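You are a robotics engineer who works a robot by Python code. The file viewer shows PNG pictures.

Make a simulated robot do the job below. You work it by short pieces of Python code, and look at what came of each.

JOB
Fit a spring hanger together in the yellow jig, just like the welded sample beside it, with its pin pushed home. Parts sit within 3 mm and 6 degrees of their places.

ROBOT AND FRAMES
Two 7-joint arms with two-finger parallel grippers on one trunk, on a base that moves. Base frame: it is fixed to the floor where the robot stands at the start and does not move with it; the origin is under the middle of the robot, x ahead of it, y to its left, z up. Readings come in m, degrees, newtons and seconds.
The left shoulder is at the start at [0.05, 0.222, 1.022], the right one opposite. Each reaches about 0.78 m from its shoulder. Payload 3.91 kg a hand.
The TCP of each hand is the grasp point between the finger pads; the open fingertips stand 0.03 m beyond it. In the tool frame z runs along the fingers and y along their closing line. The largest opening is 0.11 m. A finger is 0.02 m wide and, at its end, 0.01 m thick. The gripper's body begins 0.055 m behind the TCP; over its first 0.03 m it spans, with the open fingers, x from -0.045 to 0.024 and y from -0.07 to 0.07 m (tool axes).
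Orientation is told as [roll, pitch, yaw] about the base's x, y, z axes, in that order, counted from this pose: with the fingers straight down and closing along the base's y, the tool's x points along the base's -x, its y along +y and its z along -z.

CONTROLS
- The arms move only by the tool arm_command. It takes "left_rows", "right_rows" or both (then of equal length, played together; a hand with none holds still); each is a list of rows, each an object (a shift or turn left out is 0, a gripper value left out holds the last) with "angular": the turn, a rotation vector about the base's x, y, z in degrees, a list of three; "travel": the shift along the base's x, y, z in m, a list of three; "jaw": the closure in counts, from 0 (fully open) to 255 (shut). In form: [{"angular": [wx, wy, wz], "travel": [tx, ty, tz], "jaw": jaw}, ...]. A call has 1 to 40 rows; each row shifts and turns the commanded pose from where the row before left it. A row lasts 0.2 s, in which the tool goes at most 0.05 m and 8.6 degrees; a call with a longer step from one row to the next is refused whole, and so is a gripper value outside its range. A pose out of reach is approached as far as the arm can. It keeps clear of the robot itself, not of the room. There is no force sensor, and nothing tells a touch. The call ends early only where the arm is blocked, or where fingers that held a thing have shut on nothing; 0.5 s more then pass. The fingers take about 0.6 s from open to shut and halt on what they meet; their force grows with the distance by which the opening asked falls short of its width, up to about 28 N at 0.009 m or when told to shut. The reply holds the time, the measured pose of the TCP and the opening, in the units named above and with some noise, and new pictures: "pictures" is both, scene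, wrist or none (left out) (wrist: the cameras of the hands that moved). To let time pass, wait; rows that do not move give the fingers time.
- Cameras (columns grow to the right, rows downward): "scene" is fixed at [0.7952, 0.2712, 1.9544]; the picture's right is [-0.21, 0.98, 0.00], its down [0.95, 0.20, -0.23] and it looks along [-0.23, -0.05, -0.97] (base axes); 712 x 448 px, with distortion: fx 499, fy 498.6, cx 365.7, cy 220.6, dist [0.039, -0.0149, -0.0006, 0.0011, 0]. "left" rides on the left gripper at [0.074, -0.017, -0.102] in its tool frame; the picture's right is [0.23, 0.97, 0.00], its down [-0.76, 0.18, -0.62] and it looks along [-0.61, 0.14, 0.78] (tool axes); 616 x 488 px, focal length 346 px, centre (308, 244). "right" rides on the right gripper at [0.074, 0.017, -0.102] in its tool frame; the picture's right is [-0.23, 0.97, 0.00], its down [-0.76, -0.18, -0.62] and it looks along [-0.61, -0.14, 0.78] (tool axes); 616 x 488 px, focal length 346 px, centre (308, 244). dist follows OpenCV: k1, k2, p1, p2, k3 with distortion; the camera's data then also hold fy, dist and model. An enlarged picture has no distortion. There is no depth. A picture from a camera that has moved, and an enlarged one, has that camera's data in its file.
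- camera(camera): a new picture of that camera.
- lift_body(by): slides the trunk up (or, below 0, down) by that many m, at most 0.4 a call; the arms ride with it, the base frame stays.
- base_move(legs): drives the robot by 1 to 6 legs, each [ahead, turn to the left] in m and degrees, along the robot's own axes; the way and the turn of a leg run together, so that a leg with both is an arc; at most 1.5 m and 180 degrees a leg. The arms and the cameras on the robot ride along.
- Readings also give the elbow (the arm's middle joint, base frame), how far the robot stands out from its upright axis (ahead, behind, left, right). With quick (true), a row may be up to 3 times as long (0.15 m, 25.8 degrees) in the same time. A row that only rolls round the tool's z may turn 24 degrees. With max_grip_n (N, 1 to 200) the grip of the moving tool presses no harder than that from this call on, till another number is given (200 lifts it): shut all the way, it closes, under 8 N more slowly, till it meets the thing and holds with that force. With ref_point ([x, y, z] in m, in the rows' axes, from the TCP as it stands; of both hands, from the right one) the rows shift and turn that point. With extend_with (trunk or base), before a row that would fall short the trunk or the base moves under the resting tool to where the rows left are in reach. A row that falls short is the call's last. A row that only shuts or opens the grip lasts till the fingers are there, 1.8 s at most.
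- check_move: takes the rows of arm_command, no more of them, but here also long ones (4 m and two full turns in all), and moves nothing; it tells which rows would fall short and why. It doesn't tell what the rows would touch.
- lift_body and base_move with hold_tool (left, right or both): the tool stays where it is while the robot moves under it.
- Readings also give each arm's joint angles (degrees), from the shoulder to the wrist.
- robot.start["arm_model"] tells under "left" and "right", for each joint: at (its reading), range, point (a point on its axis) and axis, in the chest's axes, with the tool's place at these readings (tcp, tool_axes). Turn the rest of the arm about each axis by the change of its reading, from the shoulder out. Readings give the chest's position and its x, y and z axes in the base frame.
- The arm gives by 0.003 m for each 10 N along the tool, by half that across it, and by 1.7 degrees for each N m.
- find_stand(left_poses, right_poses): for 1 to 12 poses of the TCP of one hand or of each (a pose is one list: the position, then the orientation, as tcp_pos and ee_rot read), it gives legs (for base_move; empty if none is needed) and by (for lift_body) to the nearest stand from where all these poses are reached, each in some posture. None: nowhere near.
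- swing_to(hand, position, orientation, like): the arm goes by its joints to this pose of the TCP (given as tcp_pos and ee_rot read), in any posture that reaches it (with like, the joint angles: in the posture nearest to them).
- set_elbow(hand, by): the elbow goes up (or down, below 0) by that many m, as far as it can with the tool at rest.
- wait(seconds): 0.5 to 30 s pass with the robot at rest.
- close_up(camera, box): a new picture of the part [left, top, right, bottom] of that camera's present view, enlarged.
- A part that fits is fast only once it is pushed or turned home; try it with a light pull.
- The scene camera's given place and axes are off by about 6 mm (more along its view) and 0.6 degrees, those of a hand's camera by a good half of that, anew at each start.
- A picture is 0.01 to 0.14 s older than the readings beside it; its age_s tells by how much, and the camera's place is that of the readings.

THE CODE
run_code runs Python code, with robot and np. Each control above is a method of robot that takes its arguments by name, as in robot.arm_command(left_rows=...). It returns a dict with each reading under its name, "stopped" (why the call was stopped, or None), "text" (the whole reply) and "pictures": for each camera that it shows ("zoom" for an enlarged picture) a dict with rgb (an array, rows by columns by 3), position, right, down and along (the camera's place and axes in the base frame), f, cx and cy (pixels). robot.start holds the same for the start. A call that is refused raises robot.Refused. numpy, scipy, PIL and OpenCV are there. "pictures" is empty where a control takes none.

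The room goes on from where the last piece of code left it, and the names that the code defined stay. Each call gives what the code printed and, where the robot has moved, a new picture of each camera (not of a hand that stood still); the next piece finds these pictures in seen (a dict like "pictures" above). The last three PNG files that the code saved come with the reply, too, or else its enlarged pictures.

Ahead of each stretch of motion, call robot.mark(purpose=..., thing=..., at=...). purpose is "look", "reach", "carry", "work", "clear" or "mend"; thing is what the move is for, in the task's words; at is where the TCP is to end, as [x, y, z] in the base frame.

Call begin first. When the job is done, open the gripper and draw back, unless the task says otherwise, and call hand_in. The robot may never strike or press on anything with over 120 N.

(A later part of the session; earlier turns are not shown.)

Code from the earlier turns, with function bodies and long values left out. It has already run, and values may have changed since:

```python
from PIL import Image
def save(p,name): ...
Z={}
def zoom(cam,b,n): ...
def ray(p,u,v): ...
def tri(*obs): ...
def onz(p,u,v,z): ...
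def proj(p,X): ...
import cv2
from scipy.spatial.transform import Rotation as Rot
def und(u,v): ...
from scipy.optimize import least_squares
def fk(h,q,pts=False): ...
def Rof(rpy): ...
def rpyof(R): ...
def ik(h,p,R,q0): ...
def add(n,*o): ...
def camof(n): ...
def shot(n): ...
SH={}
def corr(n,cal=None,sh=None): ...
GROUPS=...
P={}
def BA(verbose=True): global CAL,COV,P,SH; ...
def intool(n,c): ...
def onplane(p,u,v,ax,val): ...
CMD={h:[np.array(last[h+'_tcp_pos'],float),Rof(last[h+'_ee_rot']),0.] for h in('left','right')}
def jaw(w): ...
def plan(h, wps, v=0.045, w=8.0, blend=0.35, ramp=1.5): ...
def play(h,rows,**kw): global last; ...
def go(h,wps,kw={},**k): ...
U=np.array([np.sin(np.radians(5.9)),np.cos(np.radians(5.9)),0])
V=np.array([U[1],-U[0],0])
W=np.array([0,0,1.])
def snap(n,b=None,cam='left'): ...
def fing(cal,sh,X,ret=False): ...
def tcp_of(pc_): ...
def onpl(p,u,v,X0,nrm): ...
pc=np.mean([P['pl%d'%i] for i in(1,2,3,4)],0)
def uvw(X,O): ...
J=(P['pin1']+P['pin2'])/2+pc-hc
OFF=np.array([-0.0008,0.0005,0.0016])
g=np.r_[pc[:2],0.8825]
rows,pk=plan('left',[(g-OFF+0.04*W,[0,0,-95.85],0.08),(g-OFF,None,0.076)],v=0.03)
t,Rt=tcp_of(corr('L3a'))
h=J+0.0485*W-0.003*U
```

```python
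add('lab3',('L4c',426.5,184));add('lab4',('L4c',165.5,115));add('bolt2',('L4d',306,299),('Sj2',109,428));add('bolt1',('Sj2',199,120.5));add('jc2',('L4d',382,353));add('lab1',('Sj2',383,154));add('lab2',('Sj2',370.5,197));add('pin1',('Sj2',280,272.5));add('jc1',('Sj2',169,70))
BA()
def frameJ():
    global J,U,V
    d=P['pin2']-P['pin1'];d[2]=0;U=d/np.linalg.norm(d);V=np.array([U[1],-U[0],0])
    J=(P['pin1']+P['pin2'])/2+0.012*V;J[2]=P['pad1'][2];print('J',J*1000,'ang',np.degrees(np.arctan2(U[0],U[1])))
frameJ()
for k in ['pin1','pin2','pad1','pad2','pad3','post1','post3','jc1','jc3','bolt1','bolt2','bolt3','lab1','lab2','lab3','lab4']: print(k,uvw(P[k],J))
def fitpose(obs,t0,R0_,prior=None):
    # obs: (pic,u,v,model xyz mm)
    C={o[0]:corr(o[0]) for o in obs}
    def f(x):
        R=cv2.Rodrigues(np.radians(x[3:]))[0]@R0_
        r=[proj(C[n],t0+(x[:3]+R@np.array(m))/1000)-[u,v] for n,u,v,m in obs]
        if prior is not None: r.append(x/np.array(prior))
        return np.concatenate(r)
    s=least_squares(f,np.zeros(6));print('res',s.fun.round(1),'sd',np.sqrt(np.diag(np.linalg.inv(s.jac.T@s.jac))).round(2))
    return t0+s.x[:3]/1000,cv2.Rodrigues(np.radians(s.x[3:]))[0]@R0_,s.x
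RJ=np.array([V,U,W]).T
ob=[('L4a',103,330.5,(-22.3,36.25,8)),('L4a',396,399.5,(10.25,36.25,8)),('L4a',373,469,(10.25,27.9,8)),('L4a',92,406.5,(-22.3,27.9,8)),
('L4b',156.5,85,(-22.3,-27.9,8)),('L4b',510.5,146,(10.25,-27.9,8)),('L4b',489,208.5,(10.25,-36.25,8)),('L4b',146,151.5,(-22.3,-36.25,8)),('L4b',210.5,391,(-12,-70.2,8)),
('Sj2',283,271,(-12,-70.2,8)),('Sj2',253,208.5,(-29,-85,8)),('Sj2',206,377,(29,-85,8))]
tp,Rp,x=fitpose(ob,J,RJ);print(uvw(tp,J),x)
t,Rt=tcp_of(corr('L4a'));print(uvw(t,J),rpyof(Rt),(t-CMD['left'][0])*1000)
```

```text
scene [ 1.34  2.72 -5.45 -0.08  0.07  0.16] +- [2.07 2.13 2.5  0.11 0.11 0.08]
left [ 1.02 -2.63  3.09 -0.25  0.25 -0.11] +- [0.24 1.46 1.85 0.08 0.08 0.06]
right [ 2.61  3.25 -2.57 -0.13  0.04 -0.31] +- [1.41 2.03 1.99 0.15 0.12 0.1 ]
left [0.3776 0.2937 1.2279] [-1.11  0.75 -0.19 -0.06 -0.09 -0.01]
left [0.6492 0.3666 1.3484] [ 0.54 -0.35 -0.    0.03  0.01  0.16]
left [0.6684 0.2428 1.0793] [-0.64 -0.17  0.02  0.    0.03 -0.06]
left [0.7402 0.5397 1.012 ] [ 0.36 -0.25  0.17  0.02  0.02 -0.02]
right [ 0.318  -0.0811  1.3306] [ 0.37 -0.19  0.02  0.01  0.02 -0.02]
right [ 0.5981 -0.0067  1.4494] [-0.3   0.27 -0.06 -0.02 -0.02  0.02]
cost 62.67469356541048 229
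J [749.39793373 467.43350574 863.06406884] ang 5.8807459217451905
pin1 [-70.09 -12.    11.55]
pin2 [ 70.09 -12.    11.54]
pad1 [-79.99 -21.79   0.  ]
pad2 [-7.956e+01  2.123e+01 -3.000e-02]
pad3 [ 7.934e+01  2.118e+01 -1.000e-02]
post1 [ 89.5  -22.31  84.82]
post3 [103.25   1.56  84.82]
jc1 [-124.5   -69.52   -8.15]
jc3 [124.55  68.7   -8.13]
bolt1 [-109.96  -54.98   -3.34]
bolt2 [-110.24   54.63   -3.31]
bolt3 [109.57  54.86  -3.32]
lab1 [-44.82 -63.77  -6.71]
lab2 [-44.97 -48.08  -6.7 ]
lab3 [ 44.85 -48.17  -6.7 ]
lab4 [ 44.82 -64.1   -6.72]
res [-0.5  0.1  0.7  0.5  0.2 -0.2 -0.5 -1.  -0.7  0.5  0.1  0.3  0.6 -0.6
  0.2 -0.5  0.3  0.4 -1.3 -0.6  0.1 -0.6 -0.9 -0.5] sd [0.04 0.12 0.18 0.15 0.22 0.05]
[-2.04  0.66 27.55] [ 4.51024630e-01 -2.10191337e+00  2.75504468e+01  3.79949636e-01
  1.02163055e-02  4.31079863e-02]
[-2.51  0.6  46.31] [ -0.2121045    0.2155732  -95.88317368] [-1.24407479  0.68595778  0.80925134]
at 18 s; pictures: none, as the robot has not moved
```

```python
c0=CMD['left'][0].copy();d=0.00204*U-0.00066*V
Rn=Rot.from_rotvec(np.radians([-0.2,0,-0.03])).as_matrix()@CMD['left'][1]
robot.mark(purpose='carry',thing='base plate of the spring hanger',at=(J+0.0188*W).tolist())
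r=go('left',[(c0+d-0.009*W,Rn,None),(c0+d-0.0295*W,None,None)],v=0.005)
snap('L5');snap('L5c',[135,0,238,82]);snap('L5a',[225,0,435,166]);snap('L5b',[205,245,335,348]);zoom('scene',[385,275,499,347],'Sj3')
t,Rt=tcp_of(corr('L5a'));print(uvw(t,J),rpyof(Rt),(t-CMD['left'][0])*1000)
```

```text
stopped None | cmd [750.5 466.3 879.1] [ 2.000e-02 -2.000e-01 -9.588e+01] | meas-cmd [-1.7  1.6  2.9] [-0.1, 0.0, -96.1] open 0.0575 q [99.8, 58.3, -118.6, 81.5, 98.6, -71.1, -77.3] chest [0.2783, 0.0624, 1.1422] t 19.8
L5c {'position': array([0.7392, 0.5413, 0.9832]), 'f': np.float64(2058.6), 'cx': np.float64(1031.1), 'cy': np.float64(1452.1)} (488, 616, 3)
L5a {'position': array([0.7392, 0.5413, 0.9832]), 'f': np.float64(1014.7), 'cx': np.float64(243.5), 'cy': np.float64(715.7)} (488, 616, 3)
L5b {'position': array([0.7392, 0.5413, 0.9832]), 'f': np.float64(1638.9), 'cx': np.float64(488.0), 'cy': np.float64(-4.7)} (488, 616, 3)
Sj3 {'position': array([0.7952, 0.2712, 1.9544]), 'f': np.float64(3111.5), 'cx': np.float64(-118.1), 'cy': np.float64(-338.3)} (449, 712, 3)
[-1.65 -0.79 18.15] [-1.24273603e-01 -3.96721523e-02 -9.59278921e+01] [-2.09332453 -0.41806209  2.15171518]
at 20 s; pictures: scene, left, L5a.png, L5b.png, Sj3.png
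```

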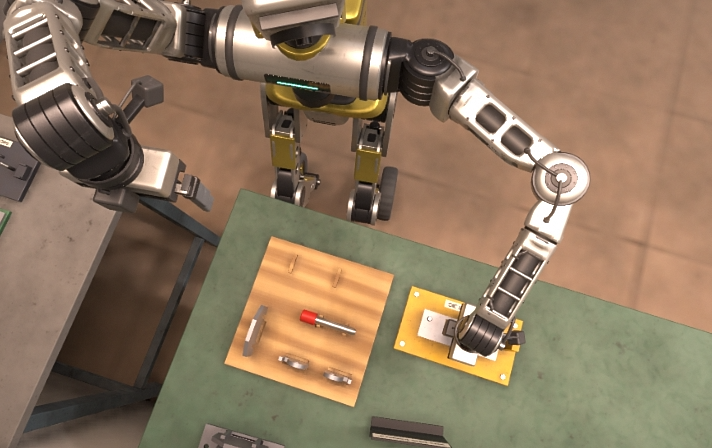

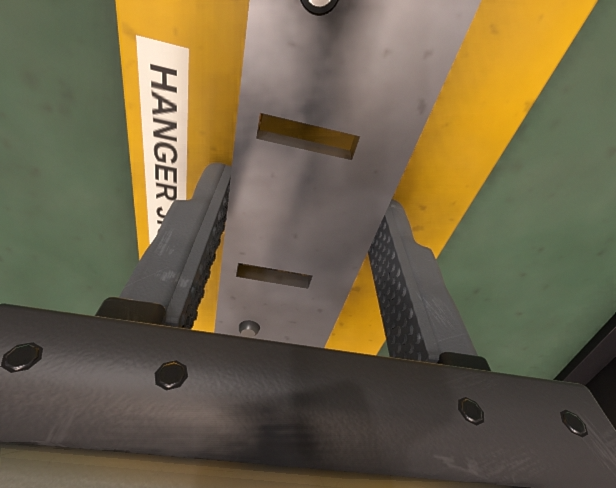

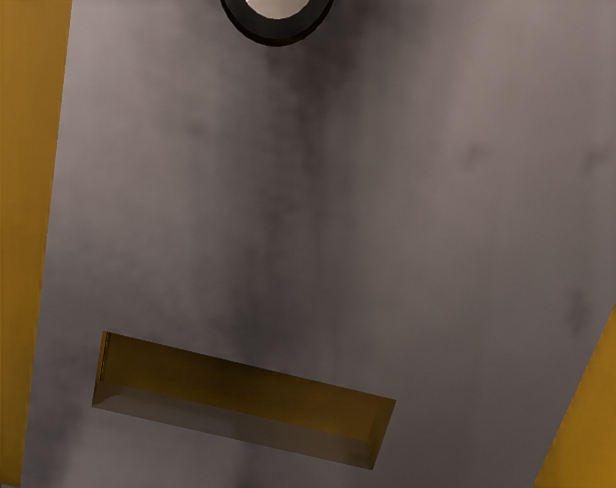

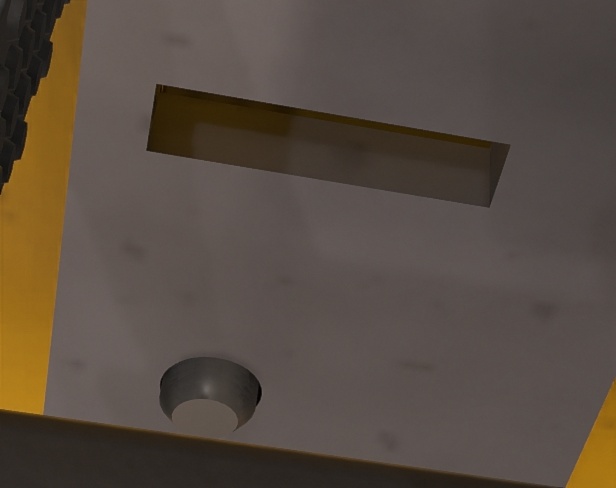

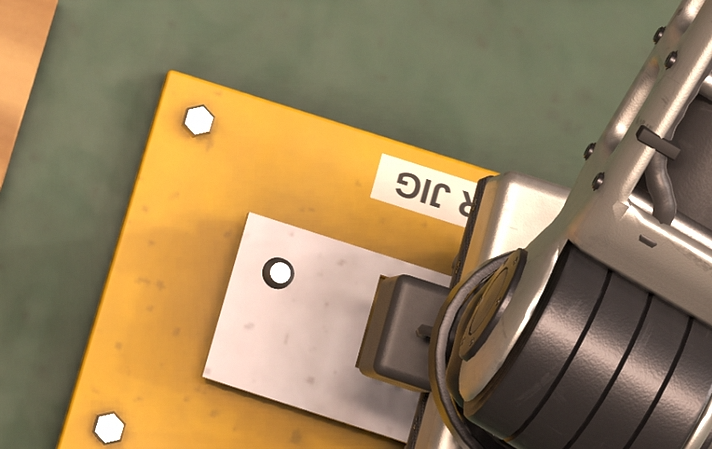

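```python
A0=(P['hA1']+P['hA4'])/2;A0[2]=P['tray1'][2]
A0=A0+U*((P['hA1']-A0)@U)
print('A0',A0)
for n,u,v in [('horn o',79,216),('horn i',113,227),('cham',130,227),('nb l',188,191),('nb r',229,203),('n r top',177,238),('c top',166,262),('arc',153,288),('hole',257,301),('hl',209,294),('hr',305,308),('br',473,230),('bl',200,147),('top',215,343),('arc r',350,333),('hold l',205,150),('hold r',450,232)]:
    print(n,uvw(onpl('LchA',u,v,A0,V),A0))
for n,u,v in [('nb l',451,328),('nb r',484,292),('br',552,32),('br2',544,43)]:
    print('L2c',n,uvw(onpl('L2c',u,v,A0,V),A0))
for k in GROUPS[8]: print(k,uvw(P[k],A0))
B0=P['hB2'].copy();B0[2]=A0[2]
for n,u,v in [('hole',314,234),('nb l',344,175),('nb r',374,173),('bl',167,156),('br',372,140)]: print('B',n,uvw(onpl('RchB',u,v,B0,V),B0))
# sample
su=P['sc2']-P['sc1'];su/=np.linalg.norm(su);sv=np.array([su[1],-su[0],0]);S0=(P['sc1']+P['sc2'])/2+0.029*sv-0.008*W
for k in('sh1','sh2','sh3','sb1'): print(k,(np.array([-su,-sv,W])@(P[k]-S0)*1000).round(1))
Image.fromarray(Z['L3p']['rgb']).save('a.png')
zoom('scene',[255,335,374,410],'lugs2')
```

```text
A0 [0.86698377 0.11081046 0.85466862]
horn o [ 0.16 -0.   60.61]
horn i [ 6.51 -0.   60.5 ]
cham [ 8.62  0.   58.27]
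nb l [ 8.74 -0.   35.39]
nb r [16.58 -0.   34.59]
n r top [16.71 -0.   56.42]
c top [19.9  -0.   67.33]
arc [23.09 -0.   78.84]
hole [38.87 -0.   70.82]
hl [31.31 -0.   74.19]
hr [46.58 -0.   67.38]
br [56.99  0.    9.1 ]
bl [ 1.  -0.  14.1]
top [40.66  0.   91.61]
arc r [57.08 -0.   71.37]
hold l [ 2.31  0.   14.69]
hold r [53.81 -0.   13.78]
L2c nb l [ 8.46  0.   34.89]
L2c nb r [17.09 -0.   34.92]
L2c br [56.81  0.    8.99]
L2c br2 [54.7   0.    9.18]
hA1 [ 0.    0.09 60.35]
hA2 [-0.19  8.28 60.32]
hA3 [ 6.28  8.2  60.32]
hA4 [ 6.47 -0.09 60.37]
hB1 [ 1.456e+02 -1.000e-01  6.033e+01]
hB2 [ 1.5225e+02 -1.5000e-01  6.0330e+01]
hB3 [152.4    8.07  60.33]
hB4 [145.73   8.14  60.32]
B hole [-38.75   0.    70.67]
B nb l [-16.89   0.    34.97]
B nb r [-8.83  0.   35.39]
B bl [-57.99   0.    11.2 ]
B br [-0.29  0.   12.77]
sh1 [35.9 29.  60.1]
sh2 [27.9 29.1 60.1]
sh3 [28.  22.5 60.1]
sb1 [22.  20.3 78.3]
lugs2 {'position': array([0.7952, 0.2712, 1.9544]), 'f': np.float64(2993.0), 'cx': np.float64(662.3), 'cy': np.float64(-683.9)} (449, 712, 3)
at 20 s; pictures: a.png, lugs2.png
```

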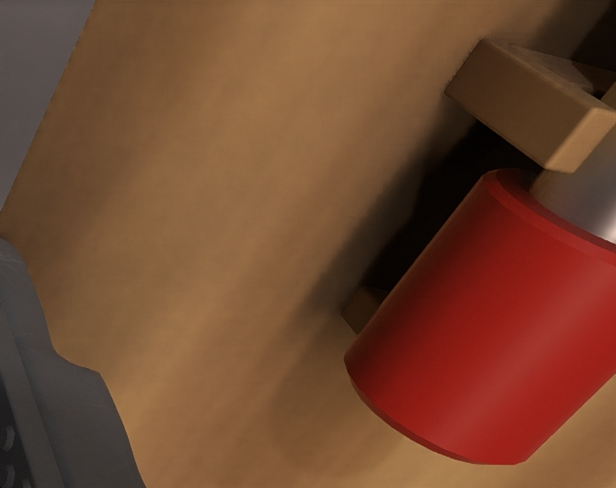

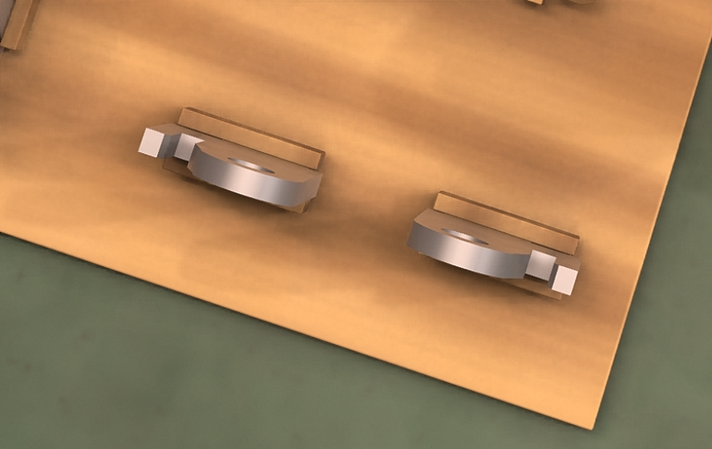

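```python
OFF=np.array([-0.0011,0.0006,0.0012])
gA=A0+0.035*U+0.0041*V+0.0785*W
robot.mark(purpose='clear',thing='base plate of the spring hanger',at=(J+0.09*W).tolist())
play('left',[dict(jaw=int(jaw(0.072)))])
robot.mark(purpose='reach',thing='first cheek of the spring hanger',at=gA.tolist())
c0=CMD['left'][0].copy();hv=gA-OFF+0.052*W
r=go('left',[(c0+0.06*W,None,None),(c0*0.65+hv*0.35+0.075*W,None,0.06),(hv+0.012*W+0.02*U,None,0.04),(hv,[0.1,-0.2,-95.85],None)],v=0.04,ramp=2)
snap('L6')
```

```text
stopped None | cmd [750.5 466.3 879.1] [ 2.000e-02 -2.000e-01 -9.588e+01] | meas-cmd [ 0.5 -0.4  0.4] [0.0, 0.0, -96.0] open 0.0717 q [99.6, 58.1, -118.5, 81.5, 98.4, -70.8, -77.1] chest [0.2784, 0.0624, 1.1422] t 20.4
stopped None | cmd [875.7 144.6 984. ] [  0.1   -0.2  -95.85] | meas-cmd [-2.1  0.5 -1.2] [0.0, -0.4, -95.8] open 0.0412 q [98.9, 0.6, -108.6, 35.6, 110.5, -86.6, -64.6] chest [0.2786, 0.0624, 1.1419] t 23.5
at 23 s; pictures: scene, left
```

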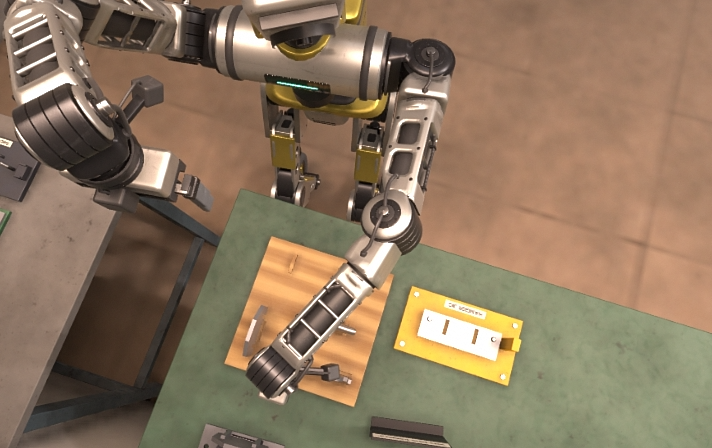

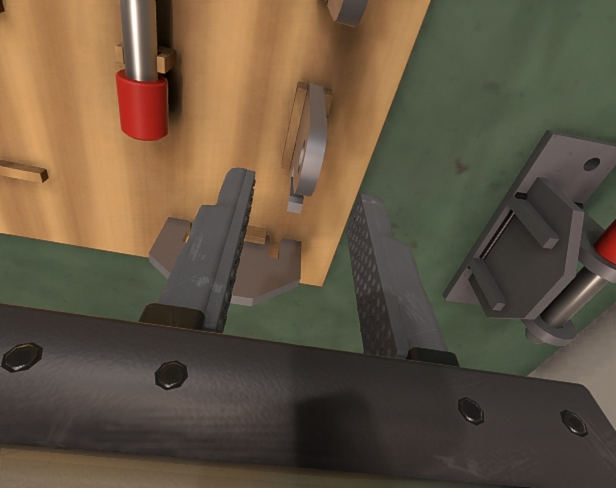

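```python
snap('L6p',[80,20,240,147])
snap('L6a',[220,75,400,218]);snap('L6b',[140,185,335,340]);snap('L6s',[400,120,616,355])
for n in('L6a','L6b','L6s'):
    for k in P:
        q=proj(corr(n),P[k])
        if 0<q[0]<616 and 0<q[1]<488: print(n,k,q.round(1))
```

```text
L6p {'position': array([0.864, 0.222, 1.084]), 'f': np.float64(1329.2), 'cx': np.float64(876.7), 'cy': np.float64(860.7)} (488, 616, 3)
L6a {'position': array([0.864, 0.222, 1.084]), 'f': np.float64(1180.5), 'cx': np.float64(301.2), 'cy': np.float64(576.7)} (488, 616, 3)
L6b {'position': array([0.864, 0.222, 1.084]), 'f': np.float64(1089.1), 'cx': np.float64(530.0), 'cy': np.float64(185.8)} (488, 616, 3)
L6s {'position': array([0.864, 0.222, 1.084]), 'f': np.float64(718.3), 'cx': np.float64(-23.6), 'cy': np.float64(257.5)} (488, 616, 3)
L6a hA1 [223.3 467.8]
L6a hA2 [270.8 478. ]
L6a hA3 [278.8 446.3]
L6a hA4 [229.8 435.7]
L6b tray4 [571.5 320.3]
L6b hA1 [458.1  85.3]
L6b hA2 [502.   94.7]
L6b hA3 [509.3  65.5]
L6b hA4 [464.1  55.7]
L6s tray4 [  3.6 346. ]
L6s sc1 [258.1 375.6]
L6s sc2 [483.8  29.8]
L6s sh1 [358.  394.9]
L6s sh2 [368.7 380.8]
L6s sh3 [385.3 383.2]
L6s sb1 [424.4 413.3]
at 23 s; pictures: L6a.png, L6b.png, L6s.png
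```

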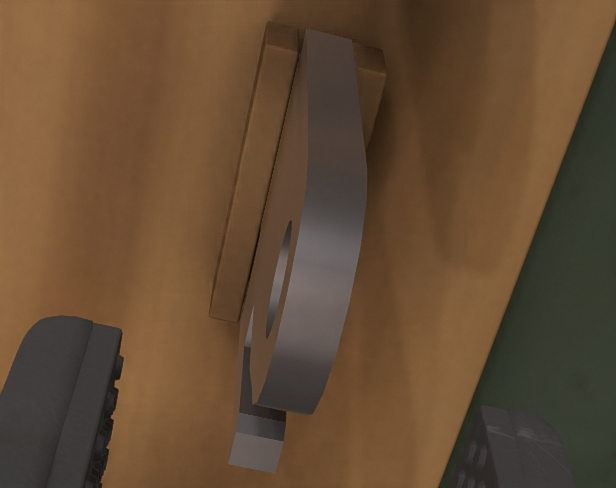

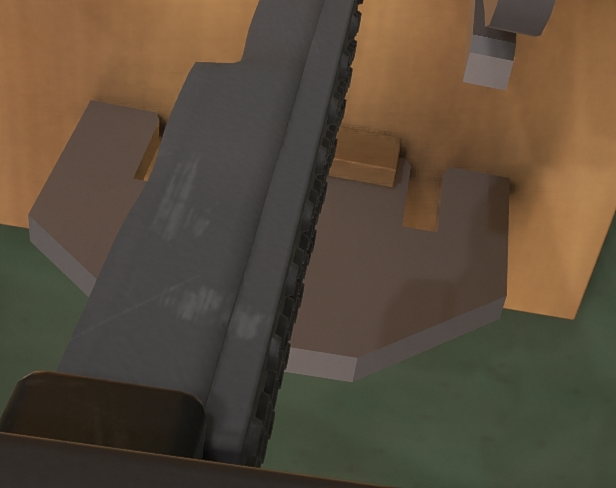

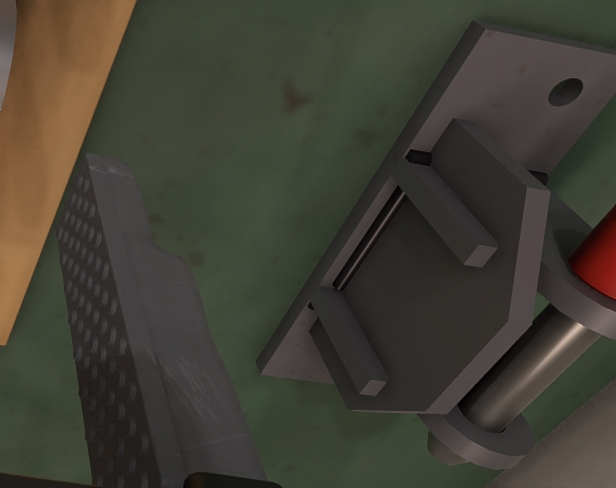

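```python
zoom('scene',[402,298,521,373],'Sj4')
snap('L6h',[250,145,353,227])
```

```text
Sj4 {'position': array([0.7952, 0.2712, 1.9544]), 'f': np.float64(2989.0), 'cx': np.float64(-215.1), 'cy': np.float64(-461.9)} (449, 712, 3)
L6h {'position': array([0.864, 0.222, 1.084]), 'f': np.float64(2058.6), 'cx': np.float64(346.7), 'cy': np.float64(589.2)} (488, 616, 3)
at 23 s; pictures: Sj4.png, L6h.png
```

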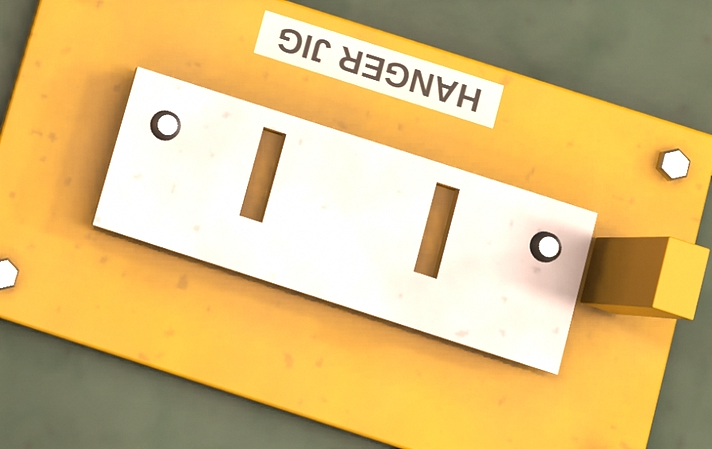

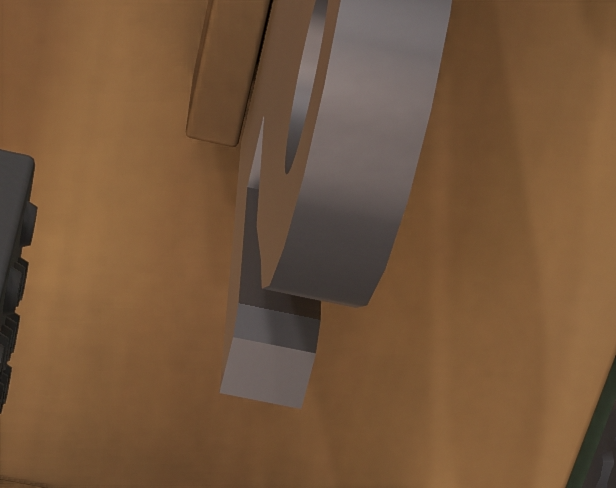

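```python
add('hA1',('L6h',219.5,393));add('hA2',('L6h',302,408.5));add('hA3',('L6h',315.5,353));add('hA4',('L6h',232,337))
add('tray4',('L6b',575,319));add('sc1',('L6s',261,374));add('sc2',('L6s',486,28));add('sh1',('L6s',360,393));add('sh2',('L6s',371,379));add('sh3',('L6s',387,381));add('sb1',('L6s',426,411))
add('brA',('L6a',305,29),('L2c',552,32),('LchA',473,230))
add('b1',('bridge',421,55),('L6b',29,216));add('b2',('bridge',310,310),('L6b',356,357));add('b3',('bridge',284,301),('L6b',353,381));add('b4',('bridge',293,418),('L6b',507,296))
add('pin1',('Sj4',168,124));add('pin2',('Sj4',548,246));add('lab1',('Sj4',266,11));add('lab2',('Sj4',254,52));add('lab3',('Sj4',493.5,127.5));add('lab4',('Sj4',504,85))
BA();frameJ()
def frameA():
    global A0,B0
    A0=(P['hA1']+P['hA2'])/2;A0[2]=P['hA1'][2]-0.0603
    B0=(P['hB2']+P['hB3'])/2;B0[2]=A0[2]
frameA()
for k in GROUPS[8]+['brA','b1','b2','b3','b4','tray4']: print(k,uvw(P[k],A0))
t,Rt=tcp_of(corr('L6h'));print(uvw(t,A0),rpyof(Rt),(t-CMD['left'][0])*1000)
ob=[('Sj4',138,67,(-29,-85,8)),('Sj4',597,213,(-29,85,8)),('Sj4',558,374.5,(29,85,8)),('Sj4',93,225,(29,-85,8)),('Sj4',263.5,127,(-22.3,-36.25,8)),('Sj4',286,134,(-22.3,-27.9,8)),('Sj4',262,222,(10.25,-27.9,8)),('Sj4',239.5,215,(10.25,-36.25,8)),('Sj4',436.5,182.5,(-22.3,27.9,8)),('Sj4',460,189.5,(-22.3,36.25,8)),('Sj4',437,278.5,(10.25,36.25,8)),('Sj4',414,271,(10.25,27.9,8))]
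RJ=np.array([V,U,W]).T
tp,Rp,x=fitpose(ob,J,RJ,prior=[5,5,.1,.01,.01,5]);print(uvw(tp,J),x)
```

```text
scene [ 1.86  2.8  -5.75 -0.08  0.03  0.14] +- [1.92 1.99 2.43 0.1  0.1  0.07]
left [ 1.13 -2.51  3.33 -0.21  0.22 -0.14] +- [0.2  1.45 1.84 0.07 0.07 0.06]
right [ 2.31  3.2  -2.39 -0.14  0.05 -0.32] +- [1.34 1.97 1.95 0.13 0.12 0.09]
left [0.3776 0.2937 1.2279] [-1.09  0.64 -0.22 -0.06 -0.08 -0.01]
left [0.6492 0.3666 1.3484] [ 0.66 -0.43  0.21  0.02  0.03  0.14]
left [0.6684 0.2428 1.0793] [-0.39 -0.25  0.13  0.    0.04 -0.08]
left [0.7402 0.5397 1.012 ] [ 0.45 -0.47  0.22  0.03  0.03 -0.03]
left [0.864 0.222 1.084] [-0.25  0.54 -0.29 -0.   -0.04  0.01]
right [ 0.318  -0.0811  1.3306] [ 0.33 -0.21  0.02  0.02  0.02 -0.02]
right [ 0.5981 -0.0067  1.4494] [-0.26  0.29 -0.05 -0.02 -0.02  0.02]
cost 73.81593259350664 270
J [749.32222597 467.34679662 862.47767951] ang 5.8382545103273635
hA1 [ 4.00e-02 -4.07e+00  6.03e+01]
hA2 [-4.000e-02  4.070e+00  6.025e+01]
hA3 [ 6.46  3.95 60.26]
hA4 [ 6.5  -4.17 60.29]
hB1 [145.81  -4.22  60.27]
hB2 [152.46  -4.27  60.27]
hB3 [152.61   3.96  60.26]
hB4 [145.93   4.03  60.26]
brA [56.96 -4.15  8.87]
b1 [-67.87 -89.18  43.6 ]
b2 [-67.49 -13.24  69.83]
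b3 [-75.41 -13.02  69.71]
b4 [-66.85  18.81  44.77]
tray4 [-1.1508e+02  4.9690e+01  1.0000e-01]
[ 35.59  -1.74 128.91] [ 7.57980113e-02 -3.37970689e-01 -9.58647913e+01] [-2.3456646   1.14539466 -0.94609944]
res [-0.4 -0.2  0.7 -0.  -0.2 -0.1 -0.4 -0.2  0.  -0.4  0.1 -0.3 -0.2  0.8
 -0.3  0.5  0.8 -0.7  0.  -0.4 -0.2  0.4 -0.   0.6  0.  -0.1 -0.1 -0.
 -0.   0. ] sd [0.1  0.1  0.1  0.01 0.01 0.1 ]
[-0.33  0.16 -0.01] [ 1.28169638e-01 -3.49824948e-01 -5.38060991e-03 -1.21517024e-04
 -5.37776506e-05  3.30578470e-02]
at 23 s; pictures: none, as the robot has not moved
```

```python
gA=A0+0.035*U+0.0785*W
d=gA-t;c0=CMD['left'][0].copy()
robot.mark(purpose='reach',thing='first cheek of the spring hanger',at=gA.tolist())
rows,pk=plan('left',[(c0+d,[0.03,0.1,-95.83],0.028)],v=0.025)
r=play('left',rows+[dict(jaw=255)])
snap('L7');snap('L7a',[220,80,400,223]);snap('L7h',[230,220,360,323])
t,Rt=tcp_of(corr('L7a'));print(uvw(t,A0),rpyof(Rt),(t-CMD['left'][0])*1000)
```

```text
stopped None | cmd [877.4 143.8 933.6] [ 3.000e-02  1.000e-01 -9.583e+01] | meas-cmd [-0.6  0.2  0.4] [-0.4, 0.1, -95.9] open 0.0078 q [93.2, -1.4, -108.6, 31.9, 107.8, -83.4, -65.9] chest [0.2784, 0.0625, 1.1419] t 25.1
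L7a {'position': array([0.8668, 0.2183, 1.0368]), 'f': np.float64(1180.5), 'cx': np.float64(301.2), 'cy': np.float64(559.7)} (488, 616, 3)
L7h {'position': array([0.8668, 0.2183, 1.0368]), 'f': np.float64(1638.9), 'cx': np.float64(369.6), 'cy': np.float64(113.7)} (488, 616, 3)
[33.24  0.85 80.46] [-3.67908658e-01  8.67499222e-02 -9.58417205e+01] [-1.67466008 -0.69024506  1.01797597]
at 25 s; pictures: scene, left, L7a.png, L7h.png
```

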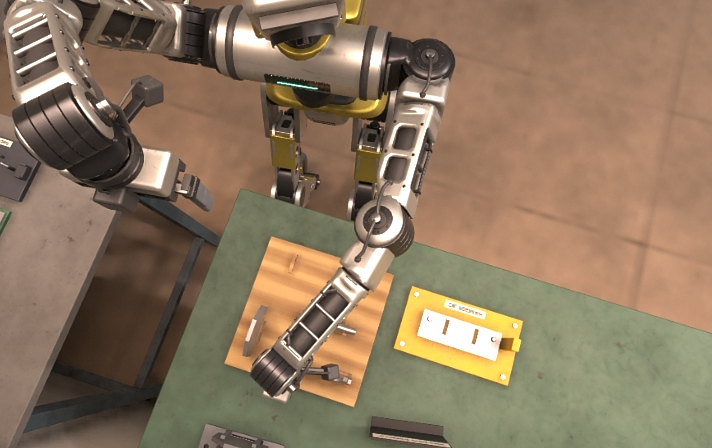

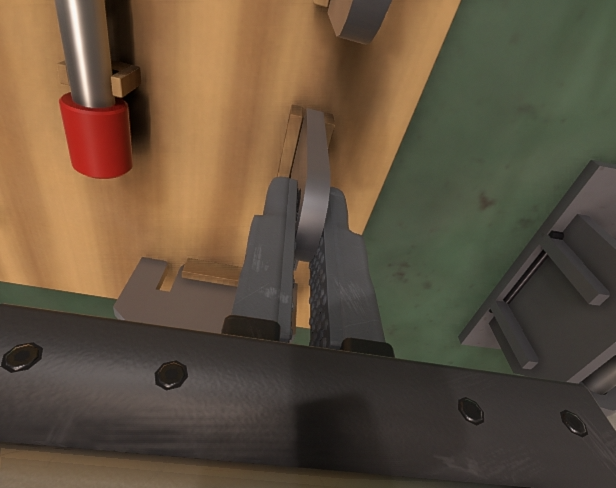

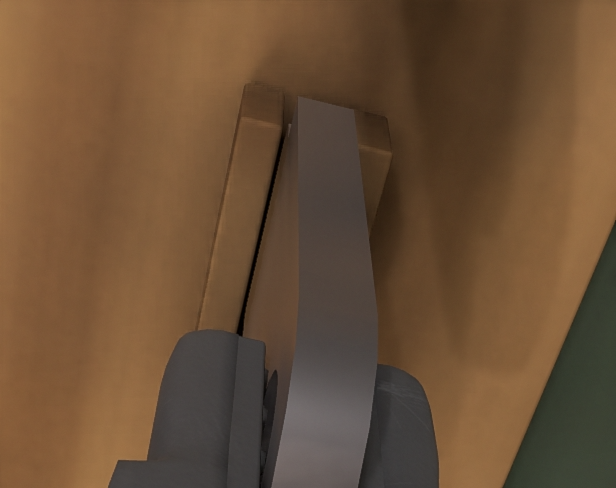

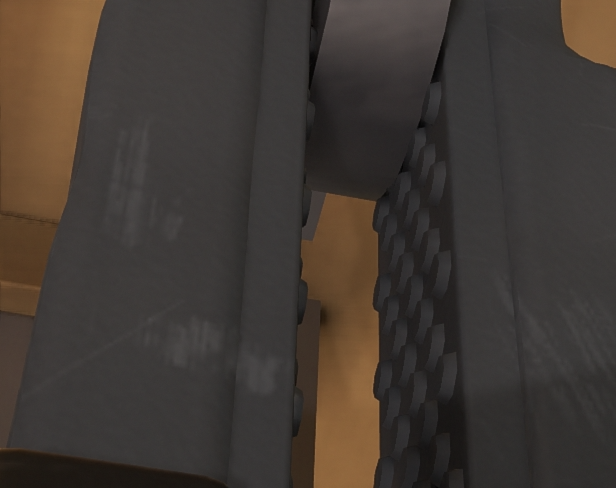

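```python
snap('L7p',[30,40,220,190]);snap('L7b',[105,235,245,346])
JP=tp.copy()
s2=JP+0.03208*U-0.006*V+0.079*W
robot.mark(purpose='carry',thing='first cheek of the spring hanger',at=s2.tolist())
c0=CMD['left'][0].copy();OFF=np.array([-0.001,0.0003,0.0008])
hv=s2-OFF+0.02*W
r=go('left',[(c0+0.04*W,None,None),(c0+0.105*W-0.035*V+0.01*U,[0,0,-85],None),(hv+0.045*W-0.01*U,[0,0,-8],None),(hv,[0,0,-5.83],None)],v=0.036,ramp=2.5)
snap('L8');snap('L8a',[215,50,395,193])
t,Rt=tcp_of(corr('L8a'));print(uvw(t,JP),rpyof(Rt),(t-CMD['left'][0])*1000)
```

```text
L7p {'position': array([0.8668, 0.2183, 1.0368]), 'f': np.float64(1121.5), 'cx': np.float64(901.3), 'cy': np.float64(662.2)} (488, 616, 3)
L7b {'position': array([0.8668, 0.2183, 1.0368]), 'f': np.float64(1520.8), 'cx': np.float64(892.7), 'cy': np.float64(39.6)} (488, 616, 3)
stopped None | cmd [747.7 499.2 960.7] [ 0.    0.   -5.83] | meas-cmd [-0.6  0.1 -0.2] [-0.2, 0.2, -6.1] open 0.0078 q [112.6, 60.9, -121.9, 79.4, 103.2, -80.6, 6.6] chest [0.2787, 0.0626, 1.1419] t 29.0
L8a {'position': array([0.6729, 0.4901, 1.0639]), 'f': np.float64(1180.5), 'cx': np.float64(318.2), 'cy': np.float64(662.0)} (488, 616, 3)
[31.83 -4.58 99.28] [-0.18193164  0.07245835 -6.0227076 ] [ 0.38910648 -0.08873804  1.08009865]
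at 29 s; pictures: scene, left, L7p.png, L7b.png, L8a.png
```

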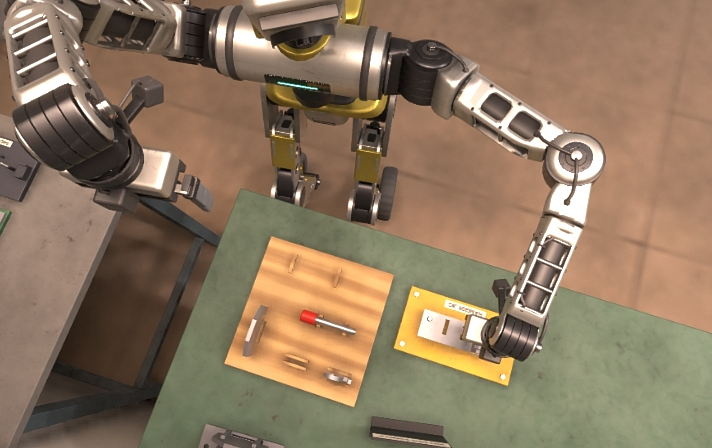

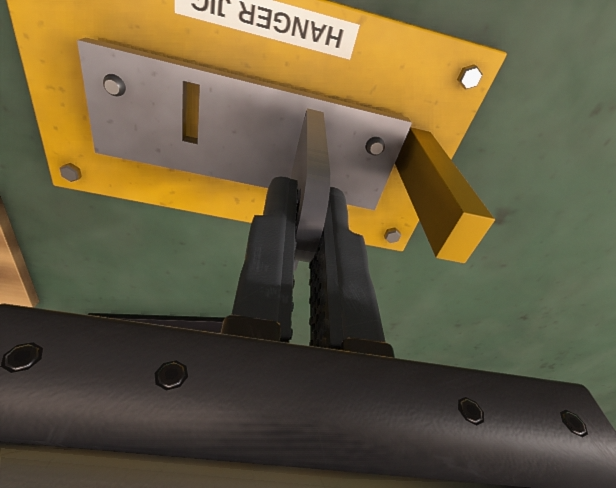

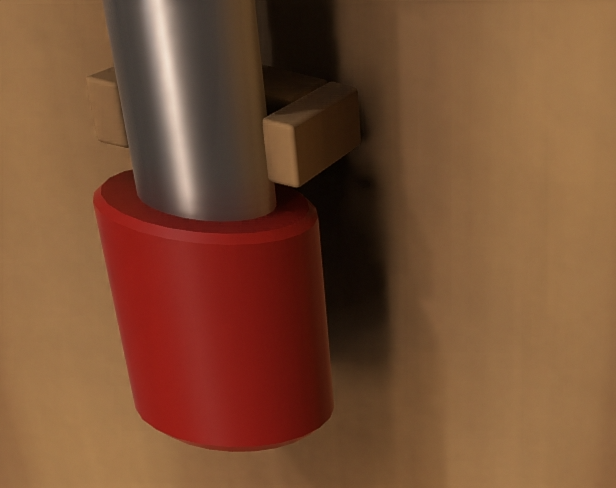

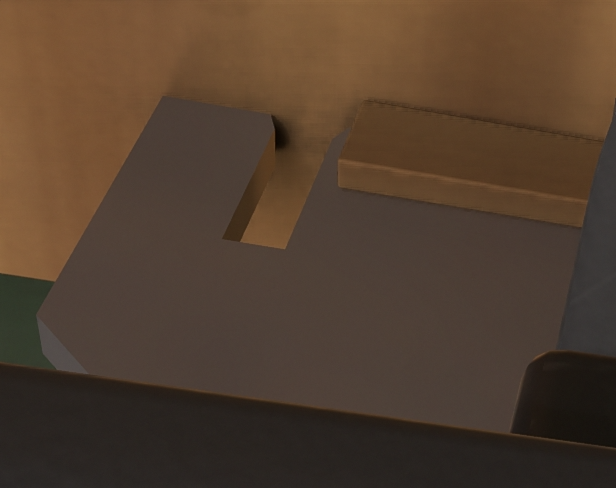

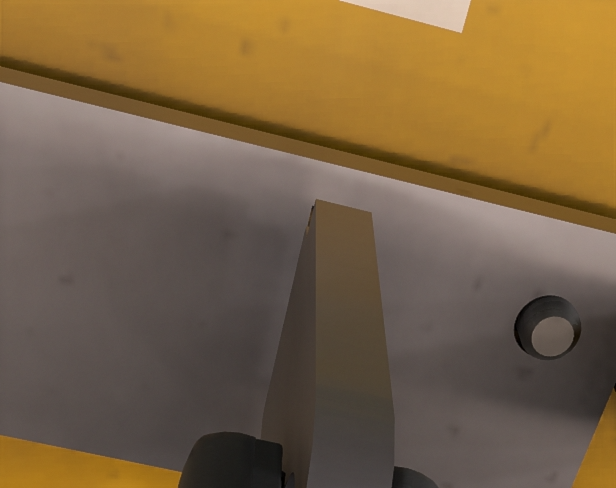

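```python
snap('L8b',[50,25,250,183]);snap('L8c',[285,100,430,215]);snap('L8d',[340,15,540,275])
```

```text
L8b {'position': array([0.6729, 0.4901, 1.0639]), 'f': np.float64(1065.4), 'cx': np.float64(794.6), 'cy': np.float64(675.2)} (488, 616, 3)
L8c {'position': array([0.6729, 0.4901, 1.0639]), 'f': np.float64(1467.9), 'cx': np.float64(97.9), 'cy': np.float64(611.1)} (488, 616, 3)
L8d {'position': array([0.6729, 0.4901, 1.0639]), 'f': np.float64(649.3), 'cx': np.float64(60.2), 'cy': np.float64(429.8)} (488, 616, 3)
at 29 s; pictures: L8b.png, L8c.png, L8d.png
```

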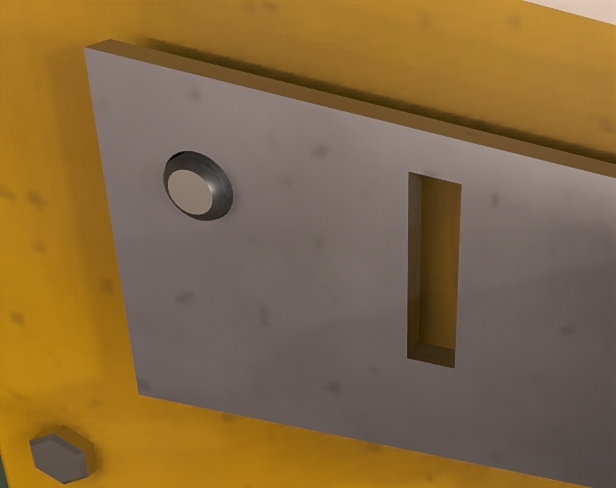

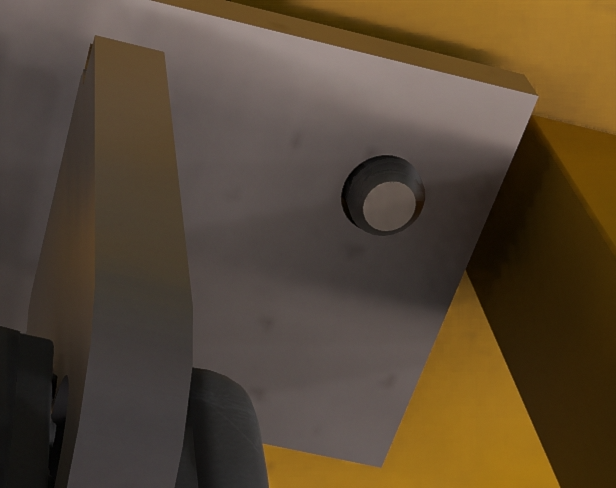

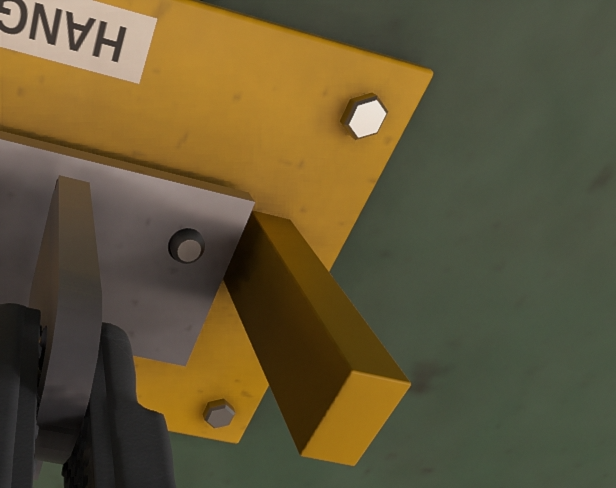

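```python
add('q1',('Sj4',138,67),('L8b',84.5,48));add('q2',('Sj4',597,213),('L8c',538.5,96.5));add('q3',('Sj4',558,374.5),('L8c',381.5,466.5));add('q4',('Sj4',93,225),('L8b',138.5,394))
add('t11',('Sj4',263.5,127),('L8b',409,171.5));add('t12',('Sj4',286,134),('L8b',462,184));add('t13',('Sj4',262,222),('L8b',454.5,368));add('t14',('Sj4',239.5,215),('L8b',407,358))
add('qh1',('Sj4',165,125),('L8b',198,186));add('qh2',('Sj4',545,246.5),('L8c',383,195.5))
GROUPS.append(['q1','q2','q3','q4','t11','t12','t13','t14','qh1','qh2'])
add('pin1',('L8b',189.5,192));add('pin2',('L8c',389.5,206.5));add('lab3',('L8a',462,33));add('lab4',('L8d',157.5,18));add('bolt4',('L8d',367,117.5));add('bolt3',('L8d',219,416.5));add('bolt2',('L8b',57,462))
# holder rail of the first cheek, to place the grasp shot
add('hr1',('L6a',265,43),('L7a',241,118),('L2c',534,56),('LchA',452,208))
add('hr2',('L6a',386,73),('L7a',392,153))
add('b1',('L7b',37,316));add('b5',('L6b',91,100),('L7b',163,96));add('b6',('L6b',134,179),('L7b',222,239))
BA();frameJ();frameA()
JP=np.mean([P['q%d'%i] for i in(1,2,3,4)],0)-0.008*W
d=P['q2']+P['q3']-P['q1']-P['q4'];print('plate ang',np.degrees(np.arctan2(d[0],d[1])),uvw(JP,J))
for k in GROUPS[-1]: print(k,uvw(P[k],JP))
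t7,R7=tcp_of(corr('L7a'));print('grasp',uvw(t7,A0),rpyof(R7))
e=[R7.T@(onpl('L7a',u,v,A0+0.0089*W,W)-t7) for u,v in((298,96),(354,110))];print(np.array(e)*1000,[uvw(t7+R7@x,A0) for x in e])
t,Rt=tcp_of(corr('L8a'));print('now',uvw(t,JP),rpyof(Rt),(t-CMD['left'][0])*1000)
for u,v in((96,35.5),(164.5,52.5)):
    X=onpl('L8c',u,v,t+Rt@e[0],Rt[:,2]);print(uvw(X,JP),Rt.T@(X-t)*1000)
```

```text
scene [ 2.03  2.3  -6.19 -0.1   0.05  0.18] +- [1.87 1.94 2.42 0.1  0.1  0.07]
left [ 1.1  -2.92  2.91 -0.25  0.23 -0.11] +- [0.18 1.46 1.85 0.06 0.06 0.05]
right [ 2.78  3.28 -3.08 -0.14  0.02 -0.3 ] +- [1.34 1.97 1.96 0.13 0.12 0.09]
left [0.3776 0.2937 1.2279] [-0.81  0.99 -0.12 -0.08 -0.08 -0.  ]
left [0.6492 0.3666 1.3484] [0.77 0.   0.05 0.   0.02 0.17]
left [0.6684 0.2428 1.0793] [-0.54 -0.05 -0.03  0.    0.04 -0.06]
left [0.6729 0.4901 1.0639] [-0.39 -1.34  0.12  0.02 -0.01  0.01]
left [0.7402 0.5397 1.012 ] [ 0.61 -0.2   0.05  0.02  0.04 -0.04]
left [0.864 0.222 1.084] [-0.37  0.93 -0.36 -0.01 -0.06  0.02]
left [0.8668 0.2183 1.0368] [ 0.31 -0.77  0.17  0.02  0.03 -0.01]
right [ 0.318  -0.0811  1.3306] [ 0.38 -0.24  0.01  0.02  0.02 -0.03]
right [ 0.5981 -0.0067  1.4494] [-0.29  0.33 -0.06 -0.02 -0.02  0.02]
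bad hr1 ('L2c', 534, 56) [ 0.1 -3.1]
cost 94.73256136887501 314
J [749.44865315 467.59490612 863.04939836] ang 5.942346348865628
plate ang 5.916342654275663 [-0.31  0.12  0.2 ]
q1 [-84.87 -28.86   8.  ]
q2 [ 84.89 -28.92   8.01]
q3 [84.92 28.84  7.99]
q4 [-84.94  28.93   8.  ]
t11 [-36.23 -22.2    8.  ]
t12 [-27.73 -22.24   7.99]
t13 [-27.8   10.16   8.01]
t14 [-36.25  10.21   8.01]
qh1 [-70.08 -11.98   8.01]
qh2 [ 70.13 -11.89   8.02]
grasp [33.63  1.24 79.27] [ -0.36021232   0.10963572 -95.81456662]
[[23.46277738 -4.14290476 70.44099554]
 [23.42203167  3.92596489 70.3901888 ]] [array([57.22, -3.4 ,  8.9 ]), array([57.2 ,  4.67,  8.9 ])]
now [30.9  -5.59 97.55] [-0.19115396  0.09420599 -6.03804016] [-0.56717928 -0.62717866  0.12579827]
[ 26.8  -29.13  27.16] [23.42088455 -3.90800642 70.44099554]
[ 34.74 -29.08  27.14] [23.37863352  4.03558572 70.44099554]
at 29 s; pictures: none, as the robot has not moved
```

```python
def corrmove(t,X,Xt,rv):
    # rotate by rv (deg, base axes) and bring the held point X to Xt
    dR=Rot.from_rotvec(np.radians(rv)).as_matrix()
    tn=Xt-dR@(X-t)
    return CMD['left'][0]+tn-t,dR@CMD['left'][1]
def Jp(u,v,w): return JP+(u*U+v*V+w*W)/1000
p,R=corrmove(t,Jp(30.77,-29.1,27.15),Jp(32,-28.2,18.4),0.19*V-0.45*U+0.12*W)
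r=go('left',[(p,R,None)],v=0.006)
PLATE=['q1','q2','q3','q4','t11','t12','t13','t14']
def refine(n,pt,win=7):
    g=cv2.cvtColor(np.asarray(Z[n]['rgb']).astype(np.uint8),cv2.COLOR_RGB2GRAY).astype(np.float32)
    return cv2.cornerSubPix(g,np.array([[pt]],np.float32),(win,win),(-1,-1),(3,50,0.001))[0,0]
snap('L9b',[45,25,245,183]);snap('L9c',[290,100,440,219])
```

```text
stopped None | cmd [748.2 500.2 952.1] [ 0.19 -0.45 -5.71] | meas-cmd [ 0.3  1.2 -0.6] [0.0, -0.4, -5.6] open 0.0078 q [111.6, 61.2, -122.0, 79.8, 102.5, -79.1, 7.1] chest [0.2787, 0.0626, 1.1419] t 29.9
L9b {'position': array([0.6714, 0.4898, 1.0526]), 'f': np.float64(1065.4), 'cx': np.float64(810.0), 'cy': np.float64(675.2)} (488, 616, 3)
L9c {'position': array([0.6714, 0.4898, 1.0526]), 'f': np.float64(1418.6), 'cx': np.float64(74.3), 'cy': np.float64(590.5)} (488, 616, 3)
at 30 s; pictures: scene, left, L9b.png, L9c.png
```

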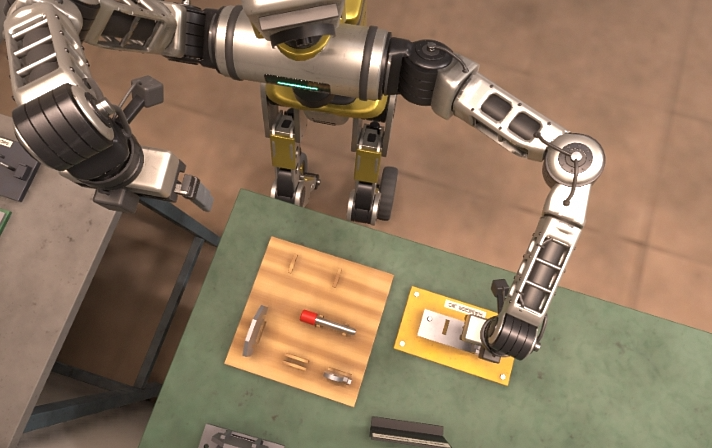

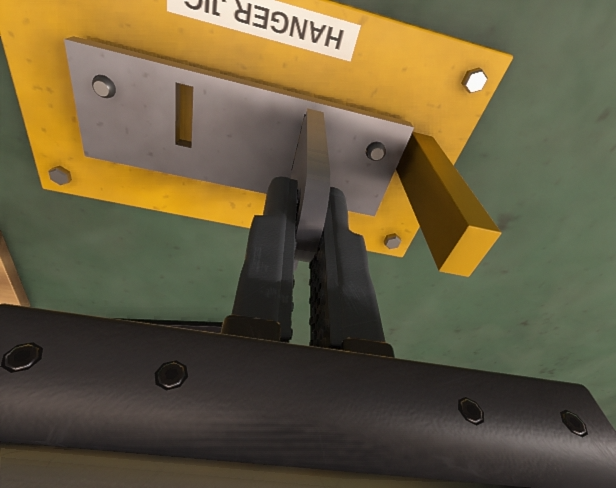

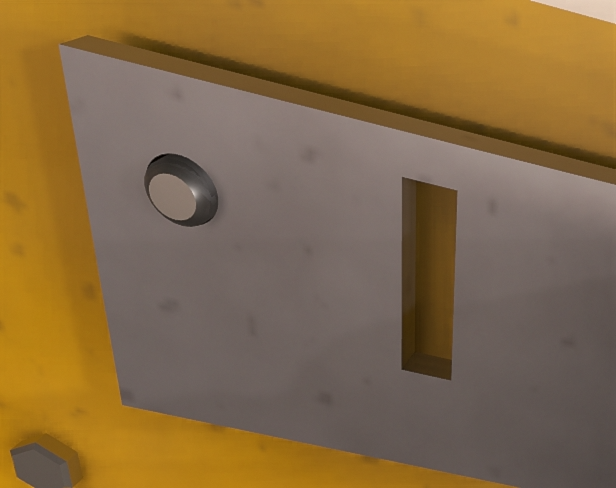

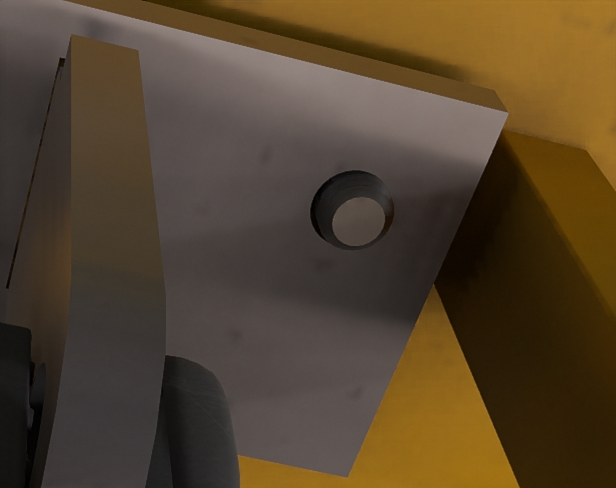

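```python
def loc(obs):
    # obs: (pic,u,v,point name or xyz); finds this shot's pose correction
    k=shot(obs[0][0])
    def f(x):
        return np.concatenate([(proj(corr(n,sh={k:x}),P[m] if isinstance(m,str) else m)-[u,v])/0.8 for n,u,v,m in obs]+[x/np.array([.8,.8,.8,.08,.08,.08])])
    s=least_squares(f,np.zeros(6));SH[k]=s.x;print('loc',s.x.round(2),'res',(s.fun[:-6]*0.8).round(1))
    return tcp_of(corr(obs[0][0]))
t,Rt=loc([('L9b',59.5,44,'q1'),('L9b',122,405,'q4'),('L9b',402,176.5,'t11'),('L9b',457.5,190,'t12'),('L9b',451,380,'t13'),('L9b',401.5,369.5,'t14'),('L9c',508,113,'q2'),('L9c',348,476.5,'q3'),('L9c',352,210,'qh2')])
print('now',uvw(t,JP),rpyof(Rt),(t-CMD['left'][0])*1000)
for u,v in((72,34.5),(138.5,51)):
    X=onpl('L9c',u,v,t+Rt@e[0],Rt[:,2]);print(uvw(X,JP),Rt.T@(X-t)*1000)
snap('L9z',[255,100,358,182])
im=Z['L9z']['rgb'][30:230,220:420];Image.fromarray(np.clip(im.astype(float)*1.8,0,255).astype(np.uint8)).resize((800,800),Image.BICUBIC).save('a.png')
```

```text
loc [-0.    0.85 -1.15 -0.01  0.    0.06] res [-0.   0.7 -0.2 -0.5  0.   0.2 -0.1  0.1 -0.3 -0.4 -0.1 -0.5  0.7  0.2
 -0.2  0.4 -0.1 -0.1]
now [31.87 -5.62 89.21] [-0.05349581 -0.33751195 -5.58059723] [-0.94796113 -0.66272491  0.34617215]
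[ 27.71 -28.55  18.63] [23.37762599 -3.9509702  70.44099554]
[ 35.69 -28.56  18.62] [23.33526719  4.02951689 70.44099554]
L9z {'position': array([0.6714, 0.4898, 1.0526]), 'f': np.float64(2058.6), 'cx': np.float64(316.9), 'cy': np.float64(857.0)} (488, 616, 3)
at 30 s; pictures: L9z.png, a.png
```

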